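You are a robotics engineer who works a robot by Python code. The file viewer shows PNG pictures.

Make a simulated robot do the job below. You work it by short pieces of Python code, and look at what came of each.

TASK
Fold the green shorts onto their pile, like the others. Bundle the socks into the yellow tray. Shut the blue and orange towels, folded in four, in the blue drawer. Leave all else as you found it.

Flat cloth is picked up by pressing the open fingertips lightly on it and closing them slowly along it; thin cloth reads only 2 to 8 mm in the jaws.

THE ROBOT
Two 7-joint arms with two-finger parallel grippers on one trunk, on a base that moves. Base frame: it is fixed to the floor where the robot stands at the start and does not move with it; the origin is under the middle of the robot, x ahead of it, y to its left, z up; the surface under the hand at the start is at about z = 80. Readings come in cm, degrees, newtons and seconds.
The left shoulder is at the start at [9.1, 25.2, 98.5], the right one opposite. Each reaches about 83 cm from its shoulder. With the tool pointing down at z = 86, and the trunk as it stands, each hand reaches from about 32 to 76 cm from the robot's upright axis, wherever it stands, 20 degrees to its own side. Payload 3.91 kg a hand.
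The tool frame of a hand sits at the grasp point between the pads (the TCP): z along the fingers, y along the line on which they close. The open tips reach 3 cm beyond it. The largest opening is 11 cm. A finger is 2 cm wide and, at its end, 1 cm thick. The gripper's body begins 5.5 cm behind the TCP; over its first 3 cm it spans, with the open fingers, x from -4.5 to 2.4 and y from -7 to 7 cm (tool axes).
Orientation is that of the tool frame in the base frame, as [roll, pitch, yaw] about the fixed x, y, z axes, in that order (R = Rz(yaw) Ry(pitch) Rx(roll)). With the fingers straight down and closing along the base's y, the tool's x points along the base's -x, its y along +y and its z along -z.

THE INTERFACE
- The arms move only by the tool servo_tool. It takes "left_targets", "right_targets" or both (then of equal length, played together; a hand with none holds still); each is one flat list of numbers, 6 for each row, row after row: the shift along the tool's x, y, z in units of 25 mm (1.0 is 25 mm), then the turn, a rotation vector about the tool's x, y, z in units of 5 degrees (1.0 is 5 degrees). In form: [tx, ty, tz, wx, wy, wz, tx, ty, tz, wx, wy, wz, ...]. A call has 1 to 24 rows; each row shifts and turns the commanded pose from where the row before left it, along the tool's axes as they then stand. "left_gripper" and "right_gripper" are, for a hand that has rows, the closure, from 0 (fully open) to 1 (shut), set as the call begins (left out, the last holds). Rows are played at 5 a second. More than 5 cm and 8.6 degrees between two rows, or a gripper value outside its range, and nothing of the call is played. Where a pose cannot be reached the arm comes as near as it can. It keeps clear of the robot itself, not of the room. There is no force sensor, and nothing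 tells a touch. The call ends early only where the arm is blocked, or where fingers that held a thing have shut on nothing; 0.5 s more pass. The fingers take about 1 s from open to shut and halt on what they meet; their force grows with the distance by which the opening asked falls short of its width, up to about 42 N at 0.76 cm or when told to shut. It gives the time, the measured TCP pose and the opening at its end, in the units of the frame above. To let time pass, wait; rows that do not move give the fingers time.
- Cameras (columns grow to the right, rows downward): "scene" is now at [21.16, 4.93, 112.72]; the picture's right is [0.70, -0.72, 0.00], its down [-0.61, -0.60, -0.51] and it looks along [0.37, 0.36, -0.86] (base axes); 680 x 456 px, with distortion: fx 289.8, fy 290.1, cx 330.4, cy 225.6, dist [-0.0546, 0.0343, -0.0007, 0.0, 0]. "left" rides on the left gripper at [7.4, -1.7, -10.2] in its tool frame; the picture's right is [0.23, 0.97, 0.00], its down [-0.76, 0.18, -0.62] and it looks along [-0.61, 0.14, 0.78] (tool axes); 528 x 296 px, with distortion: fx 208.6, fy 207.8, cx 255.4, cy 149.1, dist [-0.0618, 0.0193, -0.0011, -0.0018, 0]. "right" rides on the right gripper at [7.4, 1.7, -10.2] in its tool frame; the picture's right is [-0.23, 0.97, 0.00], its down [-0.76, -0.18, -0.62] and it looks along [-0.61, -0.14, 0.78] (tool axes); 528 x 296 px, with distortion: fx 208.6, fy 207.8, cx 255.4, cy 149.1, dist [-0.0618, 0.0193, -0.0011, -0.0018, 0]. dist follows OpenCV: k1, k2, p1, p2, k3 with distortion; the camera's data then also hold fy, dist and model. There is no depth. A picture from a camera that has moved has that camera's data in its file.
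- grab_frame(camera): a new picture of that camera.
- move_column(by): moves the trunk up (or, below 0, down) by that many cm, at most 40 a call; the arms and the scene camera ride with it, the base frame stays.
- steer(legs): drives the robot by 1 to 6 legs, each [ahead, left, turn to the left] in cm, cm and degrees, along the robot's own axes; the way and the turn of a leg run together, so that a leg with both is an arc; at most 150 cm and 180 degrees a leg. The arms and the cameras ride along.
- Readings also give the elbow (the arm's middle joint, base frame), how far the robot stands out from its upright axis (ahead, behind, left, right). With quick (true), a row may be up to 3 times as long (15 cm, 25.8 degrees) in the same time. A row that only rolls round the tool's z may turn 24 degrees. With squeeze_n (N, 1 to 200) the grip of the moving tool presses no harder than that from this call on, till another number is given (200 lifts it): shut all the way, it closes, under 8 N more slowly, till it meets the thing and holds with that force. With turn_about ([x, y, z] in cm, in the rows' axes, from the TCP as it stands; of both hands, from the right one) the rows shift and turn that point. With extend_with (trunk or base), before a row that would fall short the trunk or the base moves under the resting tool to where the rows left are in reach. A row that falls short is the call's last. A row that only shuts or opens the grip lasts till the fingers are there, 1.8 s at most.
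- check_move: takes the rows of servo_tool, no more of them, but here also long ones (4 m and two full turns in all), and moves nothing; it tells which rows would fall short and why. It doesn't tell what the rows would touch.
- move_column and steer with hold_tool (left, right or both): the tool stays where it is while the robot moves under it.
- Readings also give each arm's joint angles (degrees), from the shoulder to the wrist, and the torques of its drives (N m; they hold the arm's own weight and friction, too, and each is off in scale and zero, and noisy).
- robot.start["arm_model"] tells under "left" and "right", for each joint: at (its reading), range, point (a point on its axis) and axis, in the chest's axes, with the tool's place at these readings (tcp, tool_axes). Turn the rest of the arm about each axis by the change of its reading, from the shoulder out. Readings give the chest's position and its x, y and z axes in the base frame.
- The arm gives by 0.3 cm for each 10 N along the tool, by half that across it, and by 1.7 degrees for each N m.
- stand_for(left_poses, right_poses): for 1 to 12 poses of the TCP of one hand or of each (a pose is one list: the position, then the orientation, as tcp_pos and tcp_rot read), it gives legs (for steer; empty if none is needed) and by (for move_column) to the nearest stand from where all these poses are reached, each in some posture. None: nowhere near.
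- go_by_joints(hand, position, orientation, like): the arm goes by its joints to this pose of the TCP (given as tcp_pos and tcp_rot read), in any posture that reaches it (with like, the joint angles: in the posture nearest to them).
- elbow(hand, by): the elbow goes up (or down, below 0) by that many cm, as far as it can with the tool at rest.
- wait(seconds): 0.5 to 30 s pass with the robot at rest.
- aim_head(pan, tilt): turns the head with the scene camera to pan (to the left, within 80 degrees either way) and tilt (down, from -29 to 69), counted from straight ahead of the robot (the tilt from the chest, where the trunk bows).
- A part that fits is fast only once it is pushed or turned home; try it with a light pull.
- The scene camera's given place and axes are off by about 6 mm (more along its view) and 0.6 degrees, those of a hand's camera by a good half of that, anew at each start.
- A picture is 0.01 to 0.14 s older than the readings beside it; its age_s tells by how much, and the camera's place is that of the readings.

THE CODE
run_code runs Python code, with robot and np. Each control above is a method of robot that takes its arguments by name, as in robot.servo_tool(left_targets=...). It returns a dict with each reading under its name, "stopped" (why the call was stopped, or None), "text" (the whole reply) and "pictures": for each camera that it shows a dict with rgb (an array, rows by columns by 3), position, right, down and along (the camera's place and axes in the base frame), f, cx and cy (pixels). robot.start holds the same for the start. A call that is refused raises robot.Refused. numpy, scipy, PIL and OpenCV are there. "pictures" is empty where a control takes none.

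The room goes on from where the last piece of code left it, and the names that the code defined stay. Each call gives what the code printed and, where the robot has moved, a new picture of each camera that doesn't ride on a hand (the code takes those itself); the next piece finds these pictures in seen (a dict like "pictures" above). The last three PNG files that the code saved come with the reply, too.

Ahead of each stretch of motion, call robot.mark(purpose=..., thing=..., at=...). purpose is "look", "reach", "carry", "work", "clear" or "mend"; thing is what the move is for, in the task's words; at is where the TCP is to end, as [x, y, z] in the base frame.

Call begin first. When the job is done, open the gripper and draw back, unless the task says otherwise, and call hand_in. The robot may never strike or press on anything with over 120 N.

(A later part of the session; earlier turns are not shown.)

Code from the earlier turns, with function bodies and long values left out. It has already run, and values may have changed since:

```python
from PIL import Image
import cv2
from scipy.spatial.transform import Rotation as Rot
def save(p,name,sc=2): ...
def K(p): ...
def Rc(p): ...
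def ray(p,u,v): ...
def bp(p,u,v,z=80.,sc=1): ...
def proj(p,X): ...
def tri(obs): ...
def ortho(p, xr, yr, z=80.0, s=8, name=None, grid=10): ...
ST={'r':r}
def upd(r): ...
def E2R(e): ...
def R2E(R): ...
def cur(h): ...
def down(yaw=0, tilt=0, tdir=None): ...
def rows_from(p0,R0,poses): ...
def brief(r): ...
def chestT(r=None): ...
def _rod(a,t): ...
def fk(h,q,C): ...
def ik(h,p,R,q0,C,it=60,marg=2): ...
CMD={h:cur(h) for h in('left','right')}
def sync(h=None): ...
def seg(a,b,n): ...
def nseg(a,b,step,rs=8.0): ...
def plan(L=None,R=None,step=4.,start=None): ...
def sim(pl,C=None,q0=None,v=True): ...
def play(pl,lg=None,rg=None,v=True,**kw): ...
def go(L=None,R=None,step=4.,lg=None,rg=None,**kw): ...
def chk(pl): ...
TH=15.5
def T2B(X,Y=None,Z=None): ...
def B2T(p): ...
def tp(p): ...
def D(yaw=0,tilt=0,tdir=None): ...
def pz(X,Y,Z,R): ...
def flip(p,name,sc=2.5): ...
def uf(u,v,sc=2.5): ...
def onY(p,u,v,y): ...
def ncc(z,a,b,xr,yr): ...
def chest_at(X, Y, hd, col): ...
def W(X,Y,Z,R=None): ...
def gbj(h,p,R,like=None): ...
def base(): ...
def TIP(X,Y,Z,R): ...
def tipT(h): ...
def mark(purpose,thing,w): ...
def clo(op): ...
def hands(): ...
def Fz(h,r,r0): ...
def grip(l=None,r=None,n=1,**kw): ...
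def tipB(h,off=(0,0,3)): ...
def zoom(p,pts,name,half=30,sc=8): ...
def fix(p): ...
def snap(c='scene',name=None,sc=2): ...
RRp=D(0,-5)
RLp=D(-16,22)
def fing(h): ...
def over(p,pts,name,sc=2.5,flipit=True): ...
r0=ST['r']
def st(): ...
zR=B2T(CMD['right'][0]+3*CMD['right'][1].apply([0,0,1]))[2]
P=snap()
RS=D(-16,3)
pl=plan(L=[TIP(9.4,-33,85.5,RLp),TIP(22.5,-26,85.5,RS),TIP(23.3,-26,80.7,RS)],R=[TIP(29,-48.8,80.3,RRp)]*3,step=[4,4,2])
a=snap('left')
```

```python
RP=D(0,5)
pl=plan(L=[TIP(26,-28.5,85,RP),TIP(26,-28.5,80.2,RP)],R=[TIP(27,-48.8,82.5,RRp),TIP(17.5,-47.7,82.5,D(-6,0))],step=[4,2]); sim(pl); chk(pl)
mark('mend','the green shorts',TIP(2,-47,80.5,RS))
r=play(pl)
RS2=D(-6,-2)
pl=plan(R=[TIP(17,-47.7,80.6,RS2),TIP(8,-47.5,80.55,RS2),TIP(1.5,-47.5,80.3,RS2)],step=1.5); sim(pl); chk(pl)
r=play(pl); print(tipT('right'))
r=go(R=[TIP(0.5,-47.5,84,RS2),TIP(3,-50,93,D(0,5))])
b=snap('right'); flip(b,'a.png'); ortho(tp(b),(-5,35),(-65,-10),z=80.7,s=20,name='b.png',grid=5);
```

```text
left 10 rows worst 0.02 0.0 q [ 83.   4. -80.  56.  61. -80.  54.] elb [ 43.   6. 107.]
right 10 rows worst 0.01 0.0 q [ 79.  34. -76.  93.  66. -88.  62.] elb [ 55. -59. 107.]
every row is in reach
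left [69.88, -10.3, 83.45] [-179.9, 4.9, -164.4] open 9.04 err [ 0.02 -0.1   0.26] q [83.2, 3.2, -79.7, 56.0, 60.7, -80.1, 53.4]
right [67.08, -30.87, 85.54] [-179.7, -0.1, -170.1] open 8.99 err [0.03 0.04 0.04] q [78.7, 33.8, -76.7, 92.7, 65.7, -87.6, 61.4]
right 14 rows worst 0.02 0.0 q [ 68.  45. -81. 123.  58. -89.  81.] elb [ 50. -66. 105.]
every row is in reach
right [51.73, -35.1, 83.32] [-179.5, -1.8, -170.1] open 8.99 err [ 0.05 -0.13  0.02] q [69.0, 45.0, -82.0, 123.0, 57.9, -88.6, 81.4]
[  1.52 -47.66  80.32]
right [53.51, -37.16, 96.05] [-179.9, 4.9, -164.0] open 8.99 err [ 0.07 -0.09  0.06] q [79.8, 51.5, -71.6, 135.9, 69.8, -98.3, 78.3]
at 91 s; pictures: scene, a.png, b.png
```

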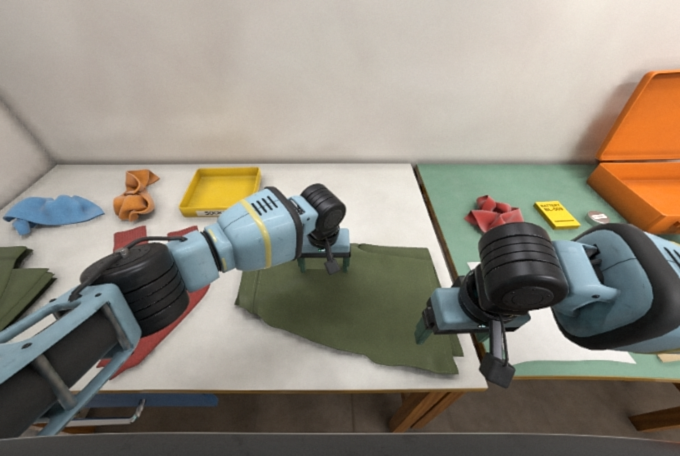

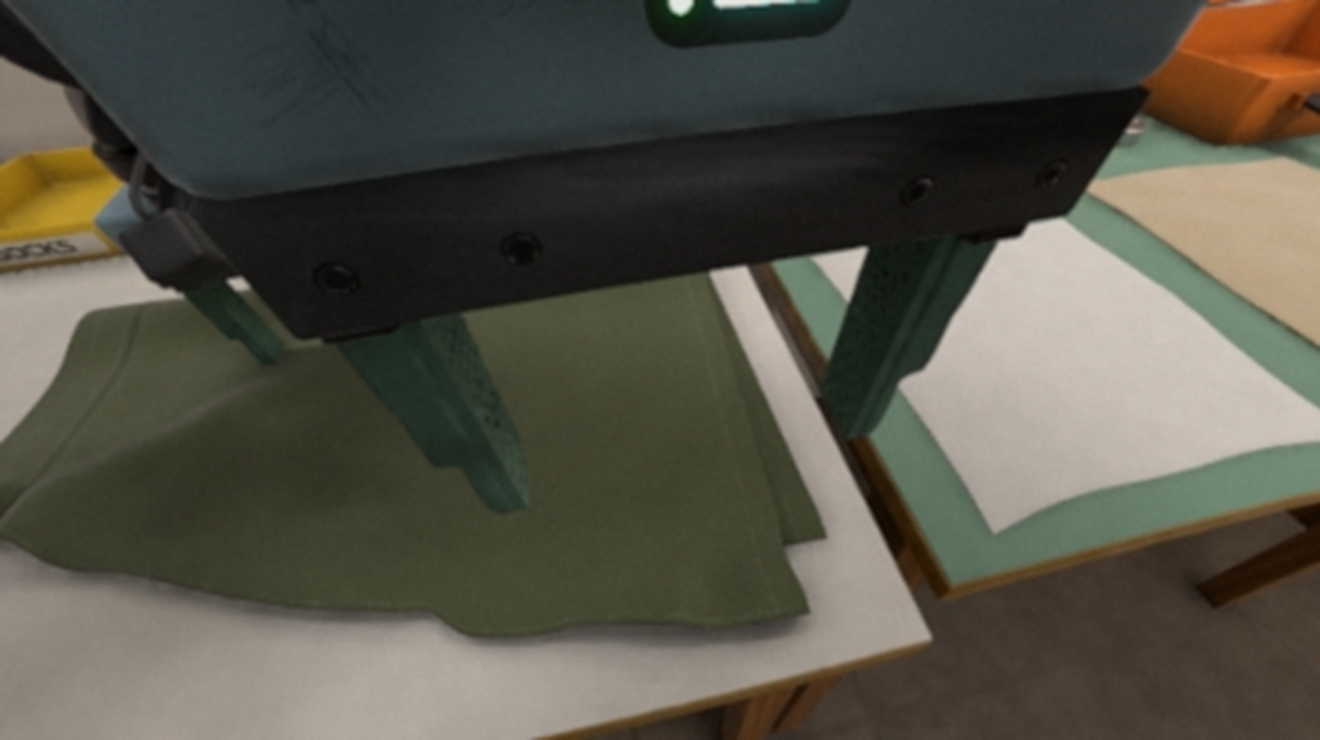

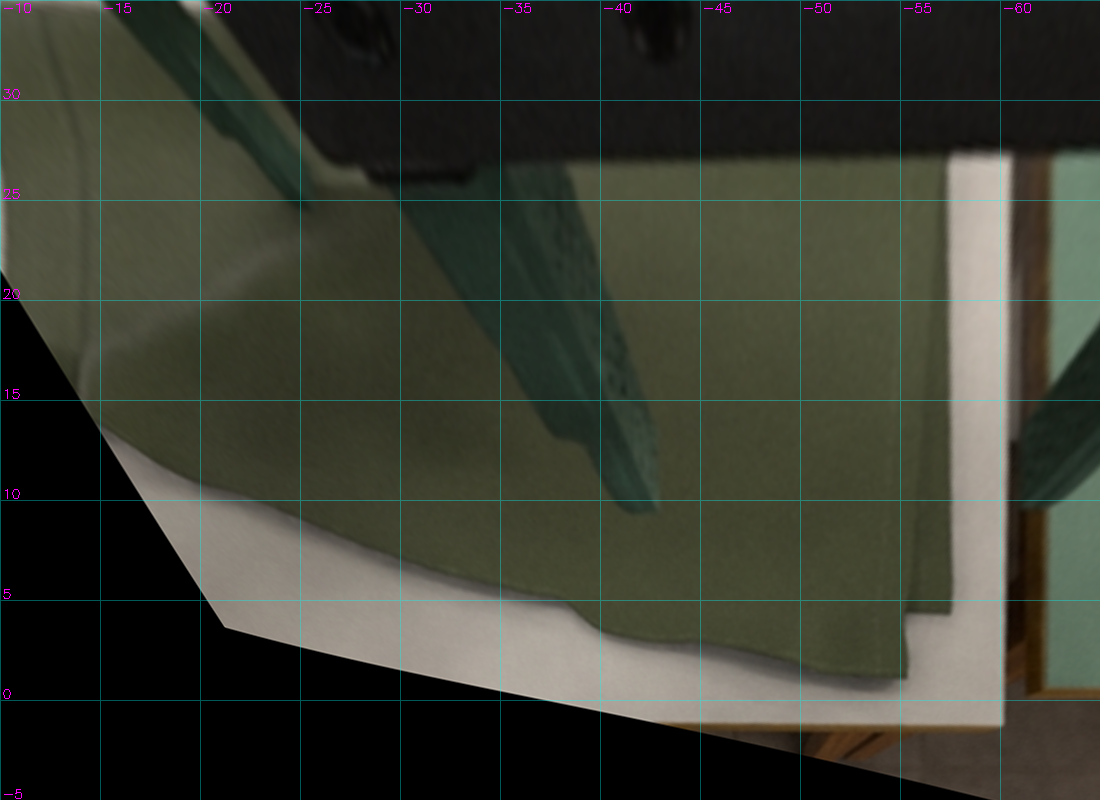

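```python
def chest_at(X,Y,hd,col):
    cs=[0,10,20,22,27]; x=np.interp(col,cs,[7.62,5.55,3.35,2.0,0]); z=np.interp(col,cs,[99.69,109.1,119.13,121.45,126.5]); b=np.interp(col,cs,[36.55,31.1,21.72,18.3,8])
    Rz=Rot.from_euler('z',hd+TH,degrees=True); T=np.eye(4); T[:3,:3]=(Rz*Rot.from_euler('y',b,degrees=True)).as_matrix(); T[:3,3]=T2B(float(X),float(Y),0.)+Rz.apply([x,0,z]); return T
def G(yaw=0,tilt=0,roll=0):
    # tilt: fingers point to the heading; roll: fingers point to the heading's left
    return Rot.from_euler('z',yaw+TH,degrees=True)*Rot.from_euler('x',roll,degrees=True)*Rot.from_euler('y',-tilt,degrees=True)*E2R([180,0,180])
print(G(0,20,0).apply([0,0,1]),D(0,20).apply([0,0,1]),G(-TH,0,20).apply([0,0,1]))
QN={'left':[85,30,-78,95,62,-88,60],'right':[85,30,-78,95,62,-88,60]}
def test(stand,L=None,R=None,q0=None):
    C=chest_at(*stand); out={}
    for h,w in(('left',L),('right',R)):
        if w is None: continue
        q,e,er,pts=ik(h,w[0],w[1],(q0 or QN)[h],C,it=150); out[h]=q
        print('  ',h,'err',round(e,1),round(er,1),'q',q.round(0),'elbT',B2T(pts[3]).round(0),'wrT',B2T(pts[5]).round(0))
    return out
for s,Y,z,ro in(((-19,-12,-25,22),-11.2,80,-3),((-19,-12,-25,22),-22,102,10),((-19,-38,-25,22),-48,100,10),((-19,-38,-25,22),-59,83,25),((-19,-42,-25,22),-59,83,25)):
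    print(s,Y); test(s,TIP(32,Y,z,G(0,-10,ro)),TIP(19,Y,z,G(0,28,ro)))
```

```text
[ 0.33  0.09 -0.94] [ 0.33  0.09 -0.94] [ 0.    0.34 -0.94]
(-19, -12, -25, 22) -11.2
   left err 0.0 0.0 q [ 73.  42. -72.  92.  75. -84.  71.] elbT [ 24.  18. 106.] wrT [ 36. -10. 102.]
   right err 0.0 0.0 q [  74.   -9. -100.   93.   28.  -87.   81.] elbT [  1. -40. 102.] wrT [  9. -10.  99.]
(-19, -12, -25, 22) -22
   left err 0.0 0.0 q [ 101.   20.  -74.   78.   89. -113.   84.] elbT [ 28.   4. 118.] wrT [ 36. -26. 123.]
   right err 0.0 0.0 q [ 92.  12. -75. 122.  56. -93.  78.] elbT [  1. -54. 112.] wrT [  9. -25. 121.]
(-19, -38, -25, 22) -48
   left err 0.0 0.0 q [  98.   20.  -72.   78.   86. -113.   84.] elbT [ 28. -22. 116.] wrT [ 36. -52. 121.]
   right err 0.0 0.0 q [ 90.  13. -77. 122.  53. -91.  78.] elbT [  1. -80. 111.] wrT [  9. -51. 119.]
(-19, -38, -25, 22) -59
   left err 3.4 1.5 q [  93.  -21. -101.   10.   89. -100.   60.] elbT [ 15. -42. 112.] wrT [ 34. -66. 104.]
   right err 0.0 0.0 q [ 67.  38. -77. 113.  49. -53.  55.] elbT [-14. -88. 103.] wrT [  9. -67. 101.]
(-19, -42, -25, 22) -59
   left err 0.4 1.0 q [  90.  -18.  -82.   11.   68. -101.   57.] elbT [ 16. -45. 112.] wrT [ 35. -68. 103.]
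   right err 0.0 0.0 q [ 67.  32. -79. 113.  44. -56.  61.] elbT [-12. -90. 102.] wrT [  9. -67. 101.]
at 91 s; pictures: none, as the robot has not moved
```

```python
def basepose():
    r=ST['r']; C=chestT(); hd=np.degrees(np.arctan2(-C[0,1],C[1,1]))
    return np.r_[base()[:2],hd-TH]
def leg_to(X,Y,hd,frm=None):
    b=basepose() if frm is None else np.array(frm,float); t=np.radians(b[2]); d=np.array([X-b[0],Y-b[1]])
    l=np.array([[np.cos(t),np.sin(t)],[-np.sin(t),np.cos(t)]])@d; th=np.radians(hd-b[2])
    if abs(th)>1e-4:
        V=np.array([[np.sin(th),-(1-np.cos(th))],[1-np.cos(th),np.sin(th)]])/th; l=np.linalg.solve(V,l)
    return [float(l[0]),float(l[1]),float(np.degrees(th))]
def walk(*st,**kw):
    legs=[];f=None
    for s in st: legs.append(leg_to(*s,frm=f)); f=s
    r=upd(robot.steer(legs=legs,**kw)); sync(); print('walk',np.round(legs,1).tolist(),r['stopped'],'->',basepose(),'tips',tipT('left'),tipT('right'),'open',r['left_opening'],r['right_opening']); return r
mark('reach','the green shorts',TIP(32,-11,80,RP))
r=go(L=[TIP(26,-28.5,84,RP),TIP(20,-22,94,G(20,0))],lg=clo(7))
r=walk((-17,-14,-25))
P=snap('scene','a.png'); ortho(tp(P),(-5,55),(-70,5),z=80.3,s=14,name='b.png');
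```

```text
left [62.6, -5.44, 97.16] [-179.8, 0.0, -144.4] open 7.05 err [0.01 0.03 0.16] q [88.1, 20.2, -69.8, 88.1, 70.5, -101.6, 83.4]
walk [[10.2, 18.4, -24.3]] None -> [-16.99 -14.39 -25.24] tips [ 32.66 -28.31  94.15] [  5.59 -46.85  93.04] open 7.05 8.99
at 95 s; pictures: scene, a.png, b.png
```

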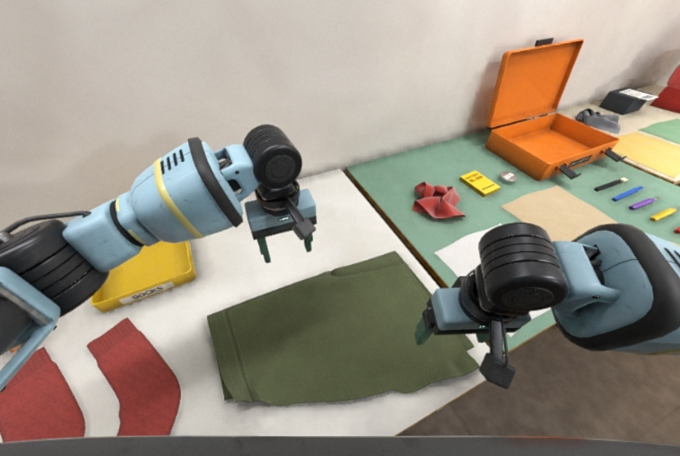

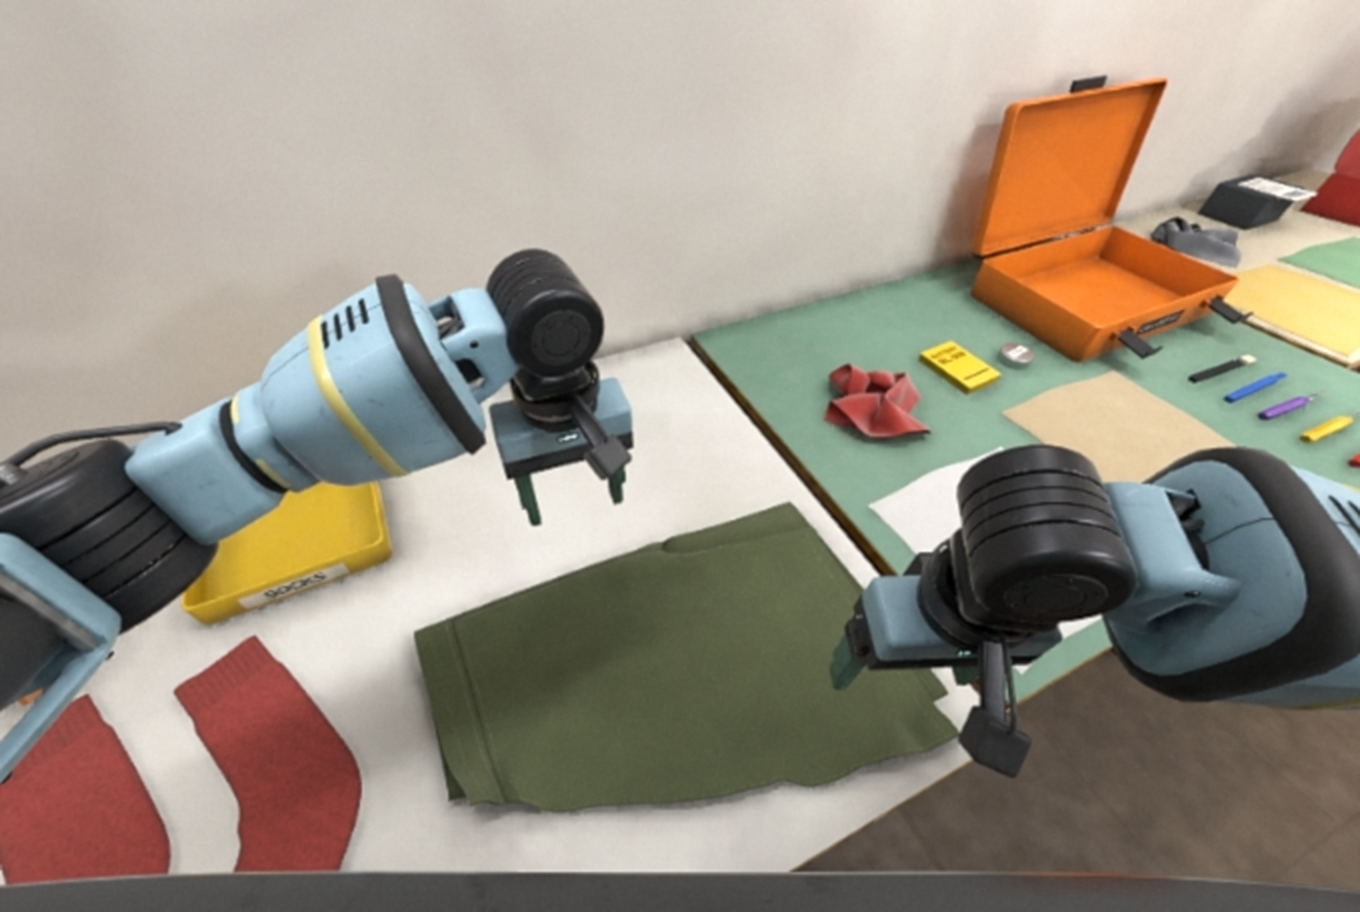

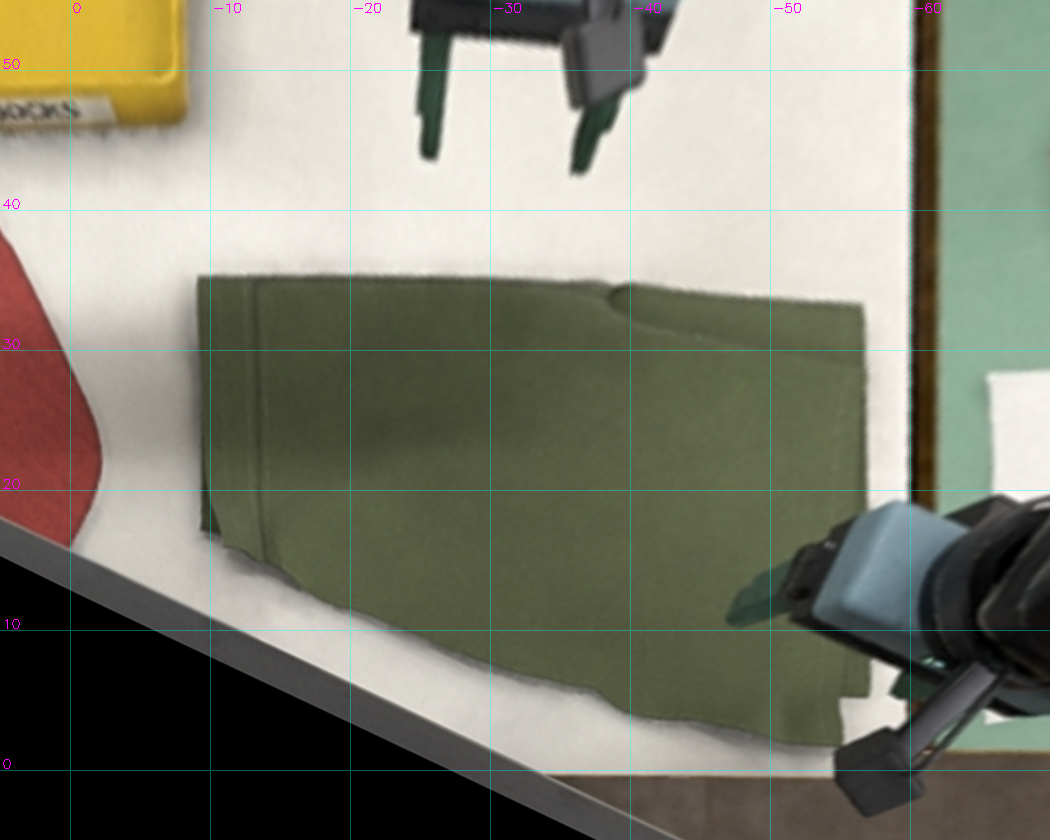

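```python
RLw=G(0,-10,-3); RRw=G(0,28,-3)
pl=plan(L=[TIP(32,-13,88,RLw),TIP(32,-11.4,83,RLw)],R=[TIP(17,-16,89,RRw),TIP(19.5,-11.4,83,RRw)]); sim(pl); chk(pl)
```

```text
left 11 rows worst 0.0 0.0 q [ 70.  47. -67. 101.  75. -89.  74.] elb [ 57.  35. 107.]
right 11 rows worst 0.0 0.0 q [  76.  -13. -100.   96.   31.  -91.   84.] elb [ 52. -28. 104.]
every row is in reach
at 95 s; pictures: scene
```

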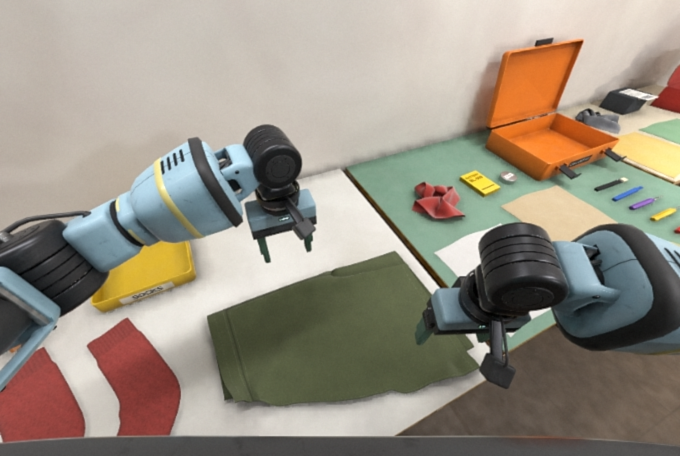

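```python
r=play(pl,lg=clo(7),rg=clo(7))
def land(z=79.9):
    ims=[];ps=[]
    for h in('left','right'):
        p=snap(h); ps.append(p); im=cv2.resize(p['rgb'],None,fx=2,fy=2,interpolation=cv2.INTER_CUBIC)
        P_,R_=cur(h); o=ST['r'][h+'_opening']/2
        for s in(1,-1):
            q=[P_+R_.apply([x,s*y,3]) for x,y in((-1,o),(1,o),(1,o+1),(-1,o+1))]
            uv=np.array([proj(p,np.r_[k[:2],z]) for k in q]); cv2.polylines(im,[((uv+.5)*2).astype(np.int32)],True,(255,0,255),1)
        ims.append(im[::-1,::-1])
    Image.fromarray(np.vstack(ims)).save('h.png'); return ps
a,b=land()
```

```text
left [71.8, 8.26, 85.94] [-177.1, -9.7, -165.1] open 7.05 err [ 0.02  0.02 -0.01] q [69.4, 46.6, -66.2, 101.2, 74.0, -89.1, 74.0]
right [57.73, 4.37, 85.6] [-176.5, 27.8, -163.1] open 7.02 err [-0.15  0.   -0.05] q [76.5, -12.8, -100.9, 95.3, 31.2, -90.9, 85.1]
at 99 s; pictures: scene, h.png
```

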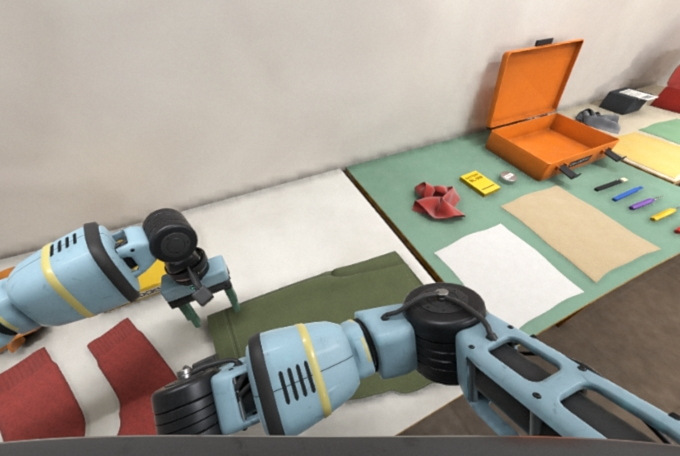

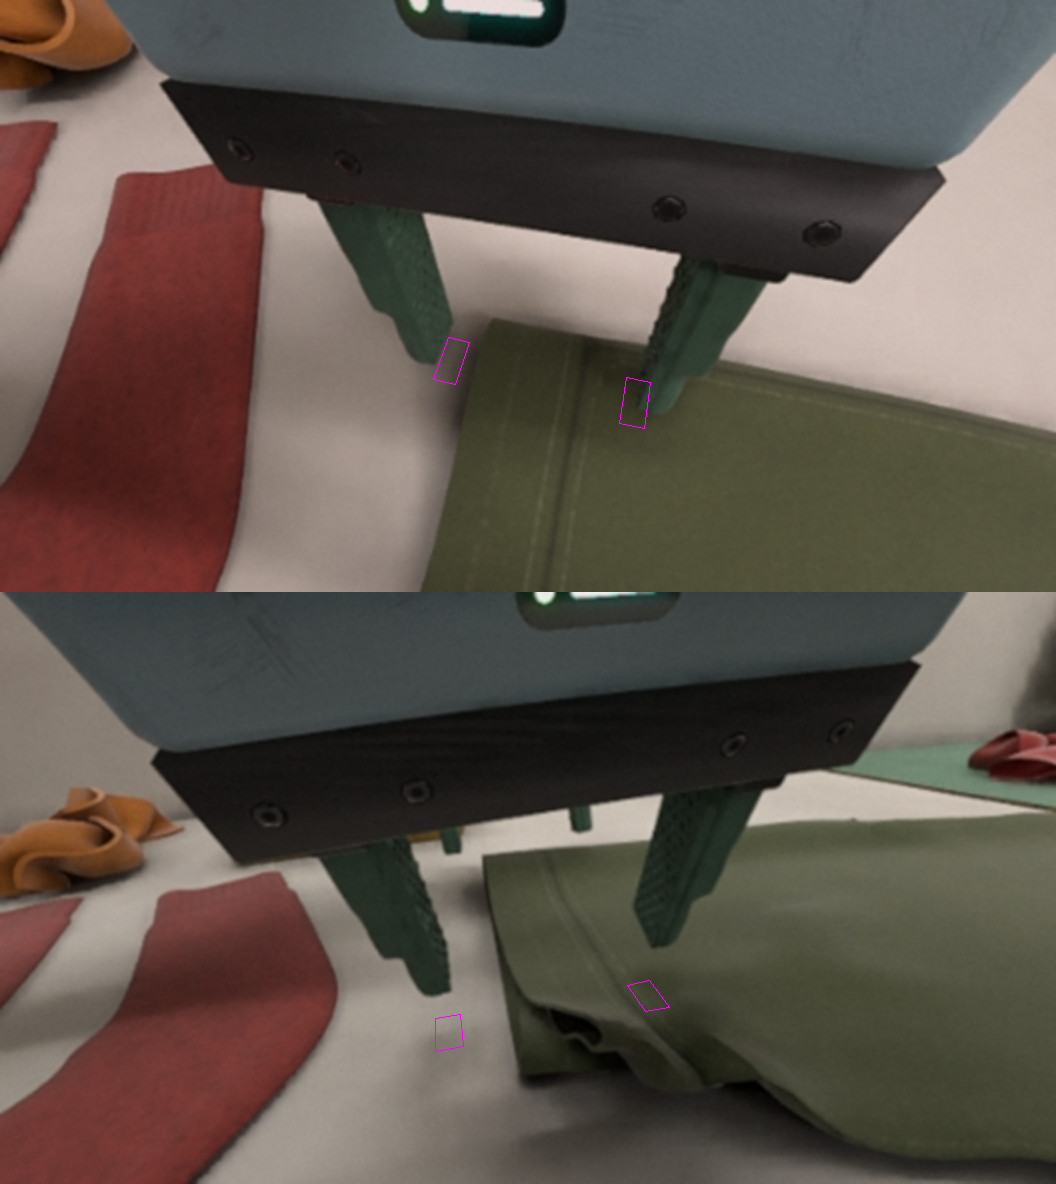

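```python
r0=ST['r']
r=go(L=[TIP(31.6,-11.5,81.5,RLw),TIP(31.6,-11.5,79.65,RLw)],R=[TIP(19.7,-12.4,81.8,RRw),TIP(19.7,-12.4,79.95,RRw)],step=1.2,v=False); st()
a,b=hands(); Image.open('h.png').save('a.png')
r=grip(1,1,squeeze_n=25); st()
a,b=hands()
```

```text
[('l', array([ 31.62, -11.49,  79.99]), np.float64(0.35), array([0. , 1.9, 7.6])), ('r', array([ 19.57, -12.36,  80.42]), np.float64(0.46), array([ 0.6, -2.6, 14. ]))]
t 103.2 open 0.81 1.03 None
[('l', array([ 31.5 , -11.6 ,  80.18]), np.float64(0.53), array([-0.3, -3.3,  9.6])), ('r', array([ 19.64, -12.31,  80.54]), np.float64(0.57), array([ 2. , -0.7, 14.2]))]
at 103 s; pictures: scene, a.png, h.png
```

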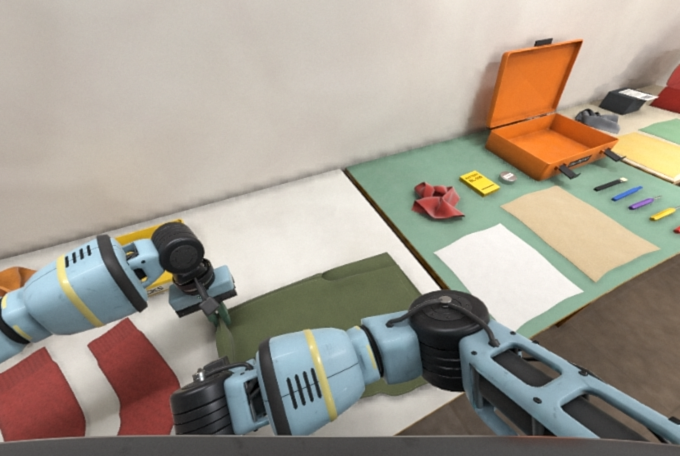

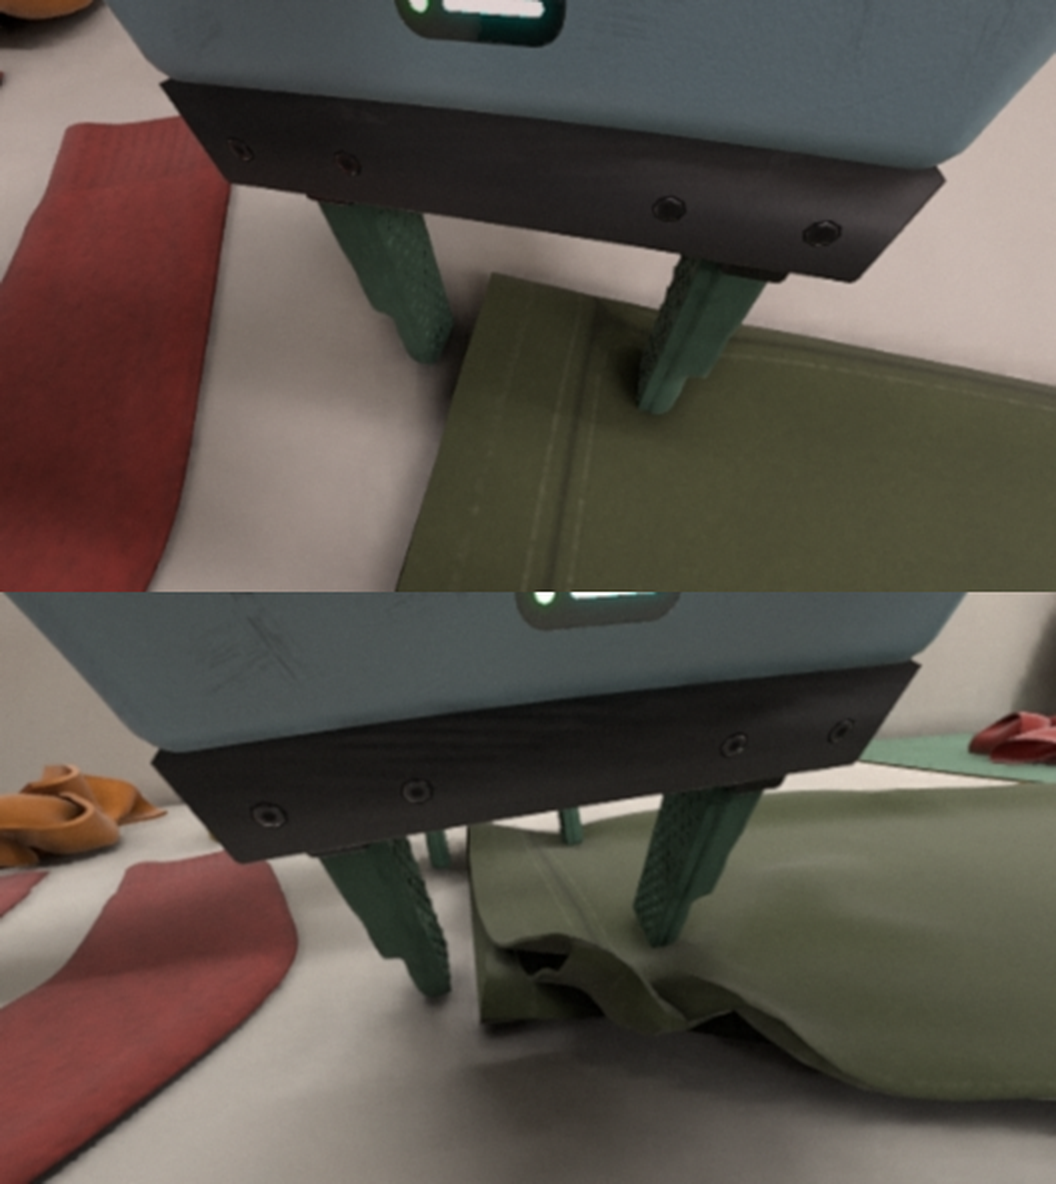

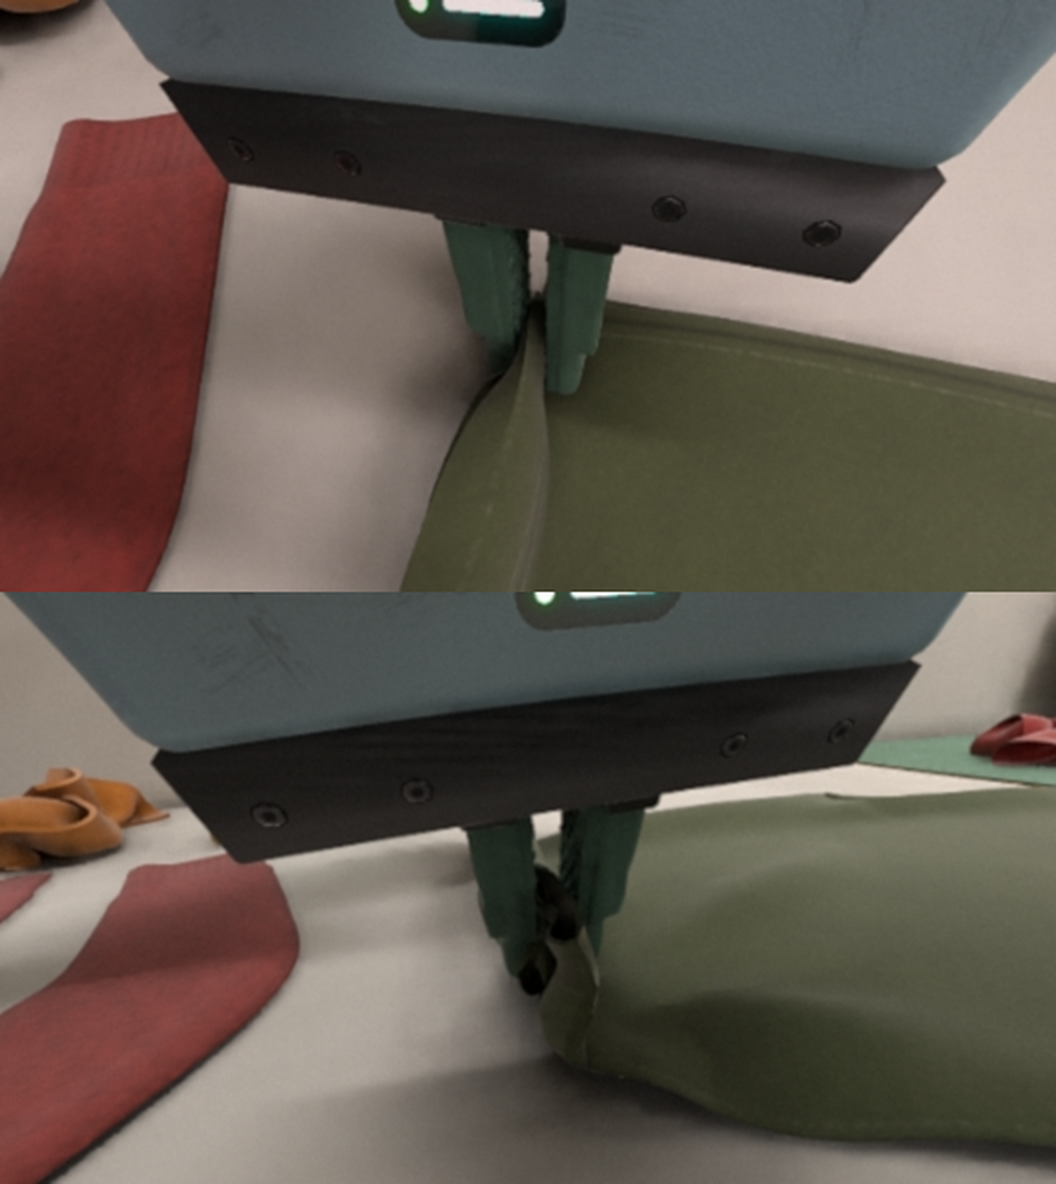

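```python
pl=plan(L=[TIP(31.6,-12,83,RLw),TIP(31.6,-15,91,G(0,-10,0))],R=[TIP(19.7,-12.8,83,RRw),TIP(19.7,-15.5,91,G(0,28,0))],step=[1.5,2.5]); sim(pl); chk(pl)
mark('work','the green shorts',TIP(31.6,-59,83,RLw))
r=play(pl)
a,b=hands()
```

```text
left 7 rows worst 0.02 0.0 q [  78.   41.  -64.  102.   79. -101.   81.] elb [ 60.  32. 109.]
right 7 rows worst 0.01 0.0 q [ 82.  -5. -91. 109.  38. -97.  83.] elb [ 54. -32. 107.]
every row is in reach
left [72.42, 4.48, 94.0] [179.8, -10.1, -164.4] open 0.62 err [ 0.02 -0.03  0.05] q [78.7, 40.7, -64.6, 102.2, 79.5, -101.1, 81.9]
right [59.06, 0.29, 93.65] [-179.8, 27.8, -164.5] open 0.86 err [-0.15 -0.04  0.  ] q [83.3, -5.3, -91.6, 108.9, 38.7, -96.6, 83.8]
at 105 s; pictures: scene, h.png
```

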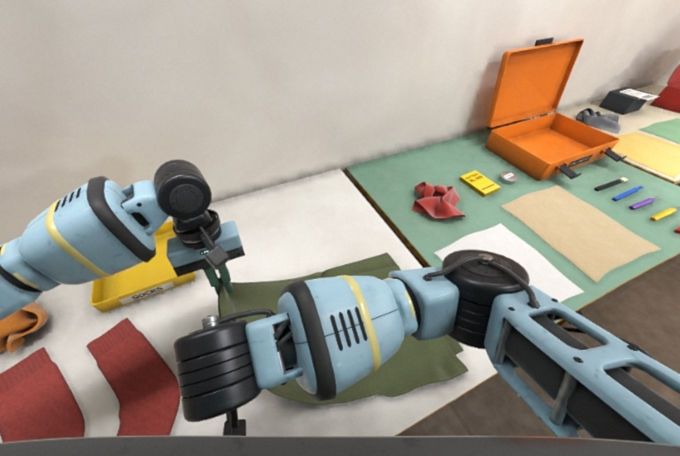

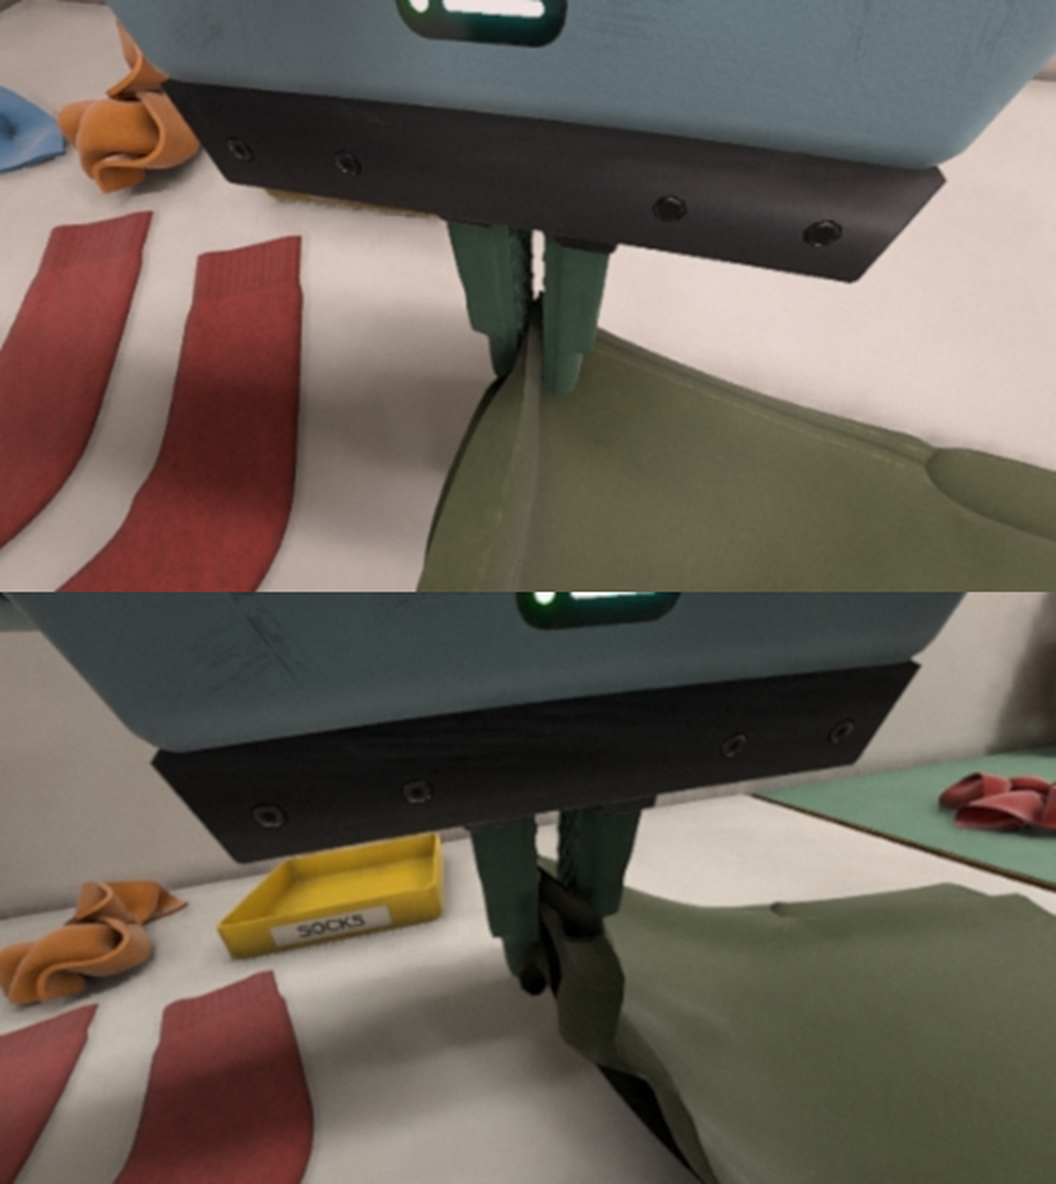

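```python
P=snap(); print('hem far',B2T(bp(P,388,253,80)),'hem near',B2T(bp(P,464,352,80)))
r=go(L=[TIP(31.6,-22,98,G(0,-8,5))],R=[TIP(19.7,-22.3,98,G(0,28,5))],step=3)
b0=basepose()
r=walk((b0[0]+0.5,b0[1]-21.5,b0[2]))
a,b=hands()
pl=plan(L=[TIP(31.6,-48.5,92,G(0,-6,18)),TIP(31.6,-51.5,85,G(0,-6,28))],R=[TIP(19.7,-48.7,92,G(0,28,18)),TIP(19.7,-51.7,85,G(0,28,28))],step=2.5); sim(pl); chk(pl)
```

```text
hem far [ 33.43 -54.79  80.  ] hem near [  5.2 -54.6  80. ]
left [74.26, -2.49, 101.01] [175.0, -7.8, -163.6] open 0.62 err [0.02 0.02 0.05] q [99.5, 29.4, -80.3, 92.7, 90.6, -101.0, 89.3]
right [60.92, -6.4, 100.67] [174.7, 27.9, -167.0] open 0.86 err [-0.16  0.04  0.03] q [87.4, 7.3, -80.7, 120.9, 47.6, -97.3, 80.1]
walk [[9.6, -19.2, 0.0]] stopped in leg 1: the robot was blocked (the scanner: something stands in the base's way); the commanded pose is now the measured one -> [-16.55 -33.36 -25.09] tips [ 32.38 -41.31  97.99] [ 20.37 -41.55  97.97] open 0.62 0.86
left 8 rows worst 0.01 0.0 q [  92.  -13.  -96.   30.   81. -104.   72.] elb [ 67. -18. 112.]
right 8 rows worst 0.0 0.0 q [ 67.  38. -79. 118.  47. -53.  62.] elb [ 49. -73. 103.]
every row is in reach
at 113 s; pictures: scene, h.png
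```

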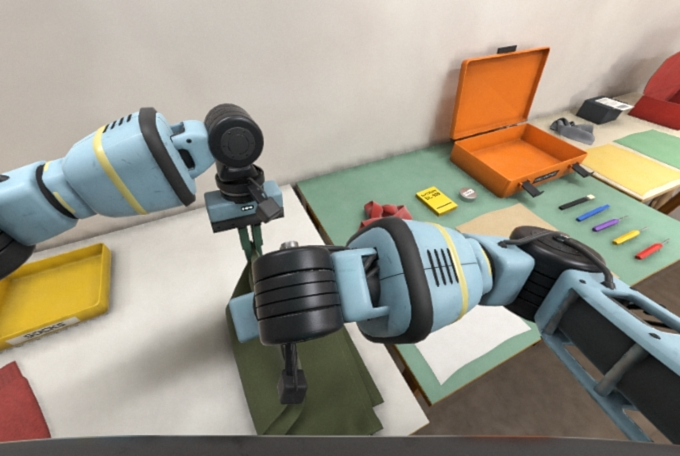

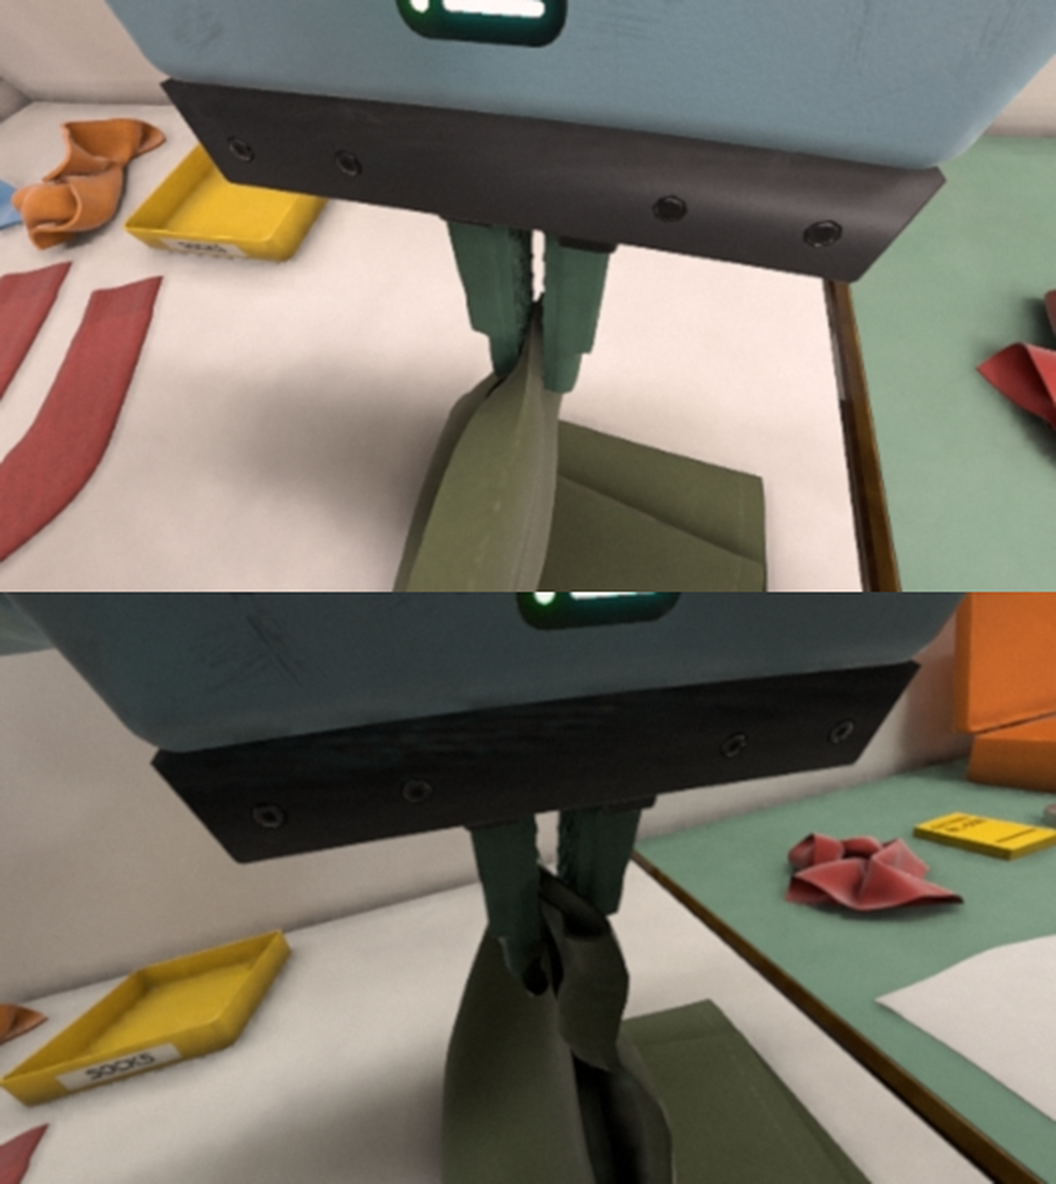

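```python
r=play(pl)
a,b=hands(); P=snap(); ortho(tp(P),(-5,55),(-70,5),z=81,s=14,name='b.png');
```

```text
left [82.33, -32.0, 87.61] [151.8, -5.3, -162.0] open 0.62 err [ 0.    0.07 -0.02] q [93.0, -13.4, -98.5, 30.3, 83.0, -103.4, 71.5]
right [69.25, -35.74, 87.3] [149.0, 24.4, -178.4] open 0.65 err [ 0.04  0.01 -0.04] q [67.1, 37.7, -79.0, 118.2, 47.1, -53.5, 61.4]
at 115 s; pictures: scene, h.png, b.png
```

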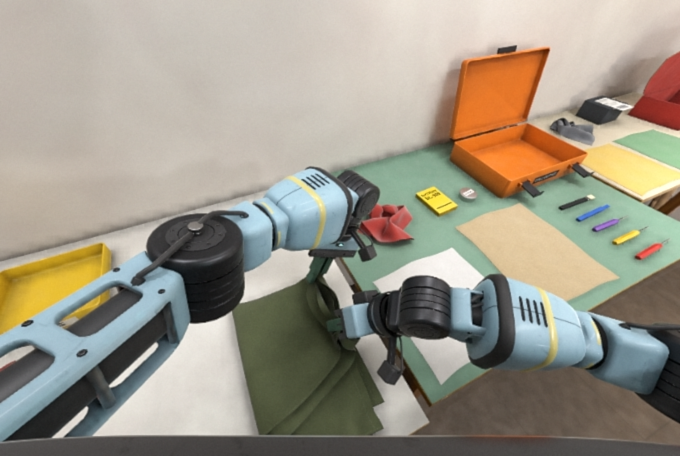

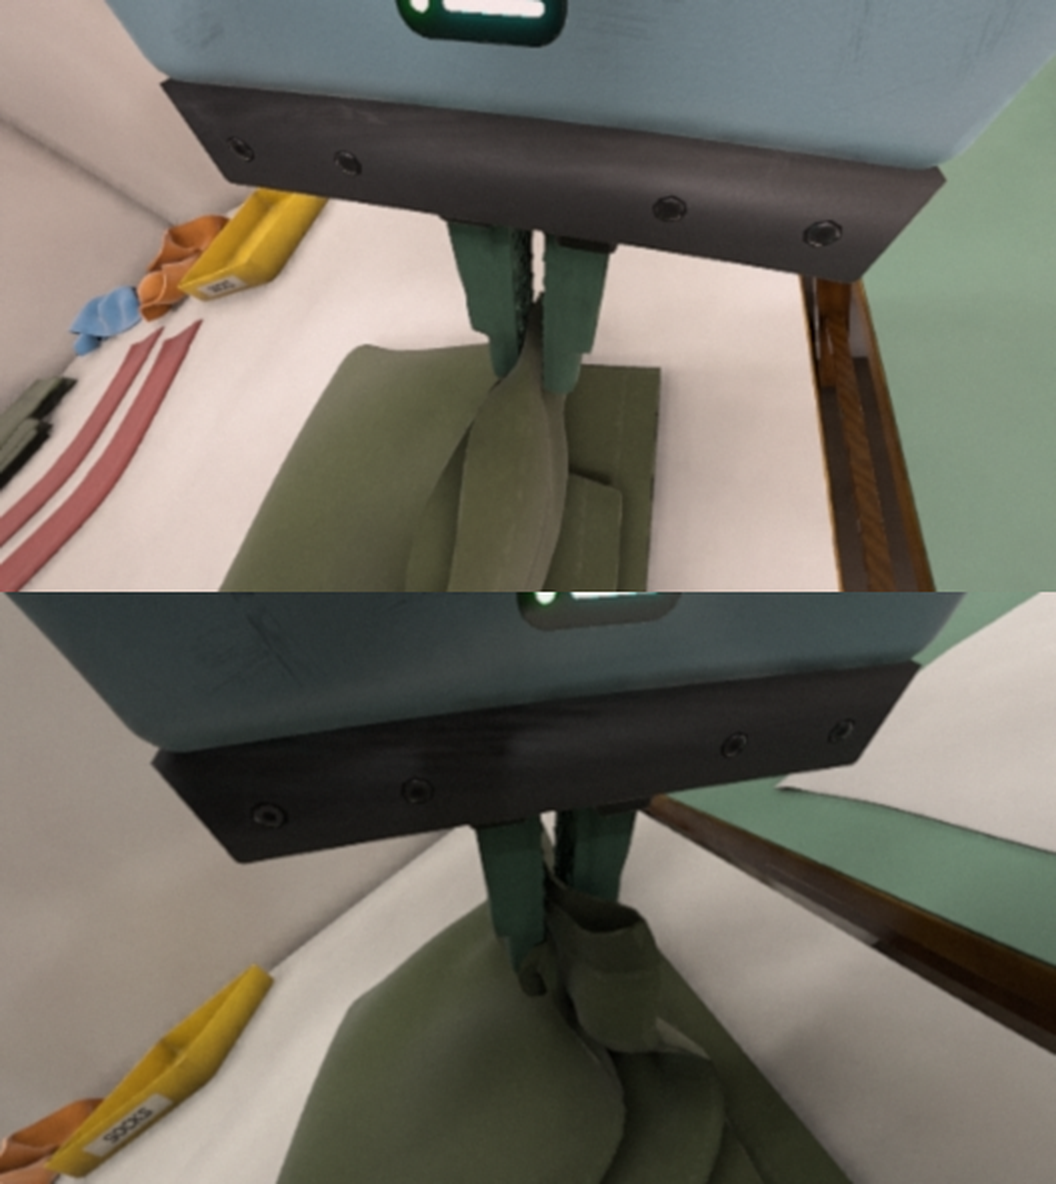

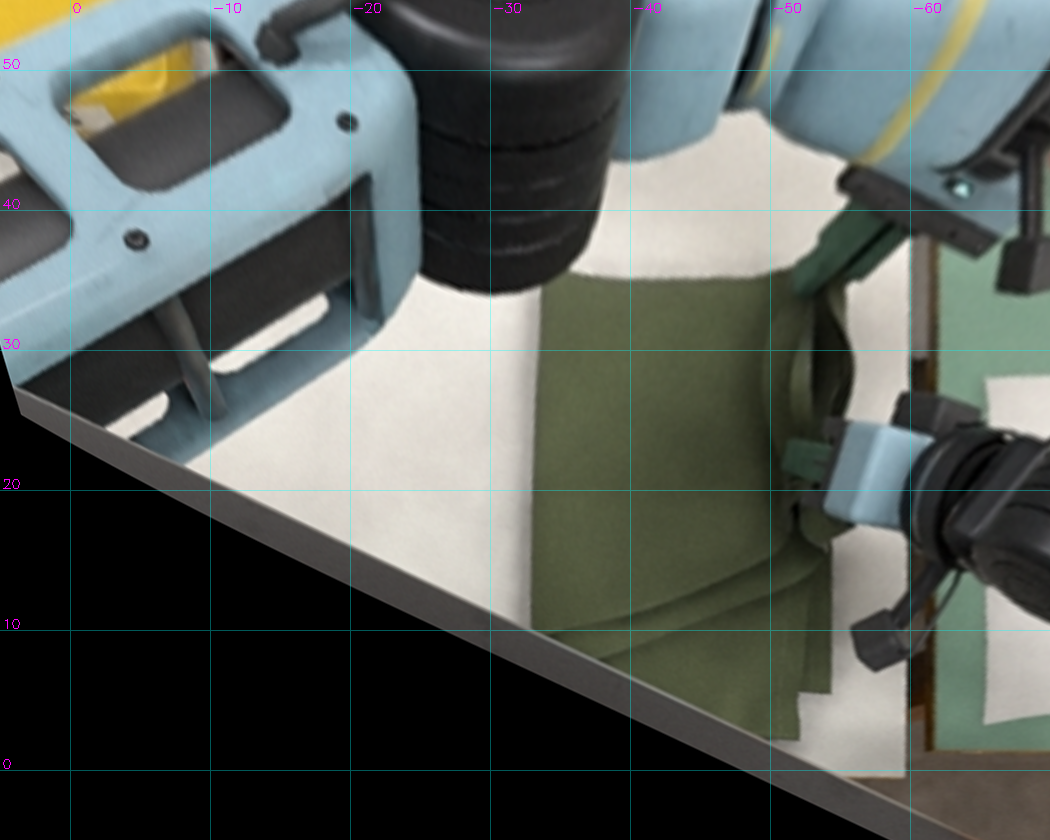

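```python
RLe=G(0,-2,28); RRe=G(0,28,28)
pl=plan(L=[TIP(31.6,-52.7,82.6,RLe)],R=[TIP(19.7,-52.9,82.6,RRe)],step=1.5)
st_={h:pl[h][-1] for h in pl}
pl2=plan(L=[TIP(31.3,-57.5,84,G(0,6,18)),TIP(30,-58,89,G(0,10,5)),TIP(30,-40,95,G(0,0,0))],R=[TIP(19.5,-58,84,G(0,28,18)),TIP(17,-59,89,G(0,25,5)),TIP(9,-52,95,G(0,20,0))],step=[2,3,4],start=st_)
al={h:pl[h]+pl2[h] for h in pl}; sim(al); chk(al)
r=play(pl)
mark('clear','the green shorts',pl2['left'][-1])
r=grip(clo(3.5),clo(3.5))
r=play(pl2)
a,b=hands(); P=snap(); ortho(tp(P),(-5,55),(-70,5),z=81,s=14,name='b.png');
```

```text
left 12 rows worst 0.01 0.0 q [103.  36. -91. 108.  85. -88.  98.] elb [ 70.  10. 118.]
right 12 rows worst 0.26 0.6 q [  83.   27.  -81.  142.   54. -103.   81.] elb [ 56. -69. 109.]
left hand would fall short: row 2 (row 2: the arm would meet the robot's body; short by 0.7 cm and 1.0 degrees; another posture of the arm reaches the last pose; with extend_with the robot looks for a place from which the rows are in reach)
!! None ["left hand out of reach, approached as far as the arm can: row 2 (row 2: the arm would meet the robot's body; short by 0.7 cm and 1.0 degrees)"]
left [82.38, -32.96, 85.91] [151.8, -2.5, -162.9] open 0.62 err [0. 0. 0.] q [91.0, -18.0, -100.2, 23.0, 80.4, -100.6, 69.2]
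right [69.52, -36.9, 84.93] [149.0, 24.4, -178.4] open 0.65 err [0. 0. 0.] q [65.3, 38.7, -79.7, 115.3, 47.0, -49.8, 58.4]
t 116.4 open 3.51 3.46 None
left [77.13, -20.14, 97.93] [-179.8, 0.0, -164.8] open 3.51 err [ 0.09  0.01 -0.07] q [103.1, 35.9, -90.8, 108.0, 85.0, -87.4, 97.1]
right [59.02, -37.68, 97.8] [-179.9, 20.0, -164.3] open 3.46 err [ 0.   -0.08 -0.02] q [84.9, 27.9, -82.9, 142.8, 53.8, -101.6, 82.0]
at 119 s; pictures: scene, h.png, b.png
```

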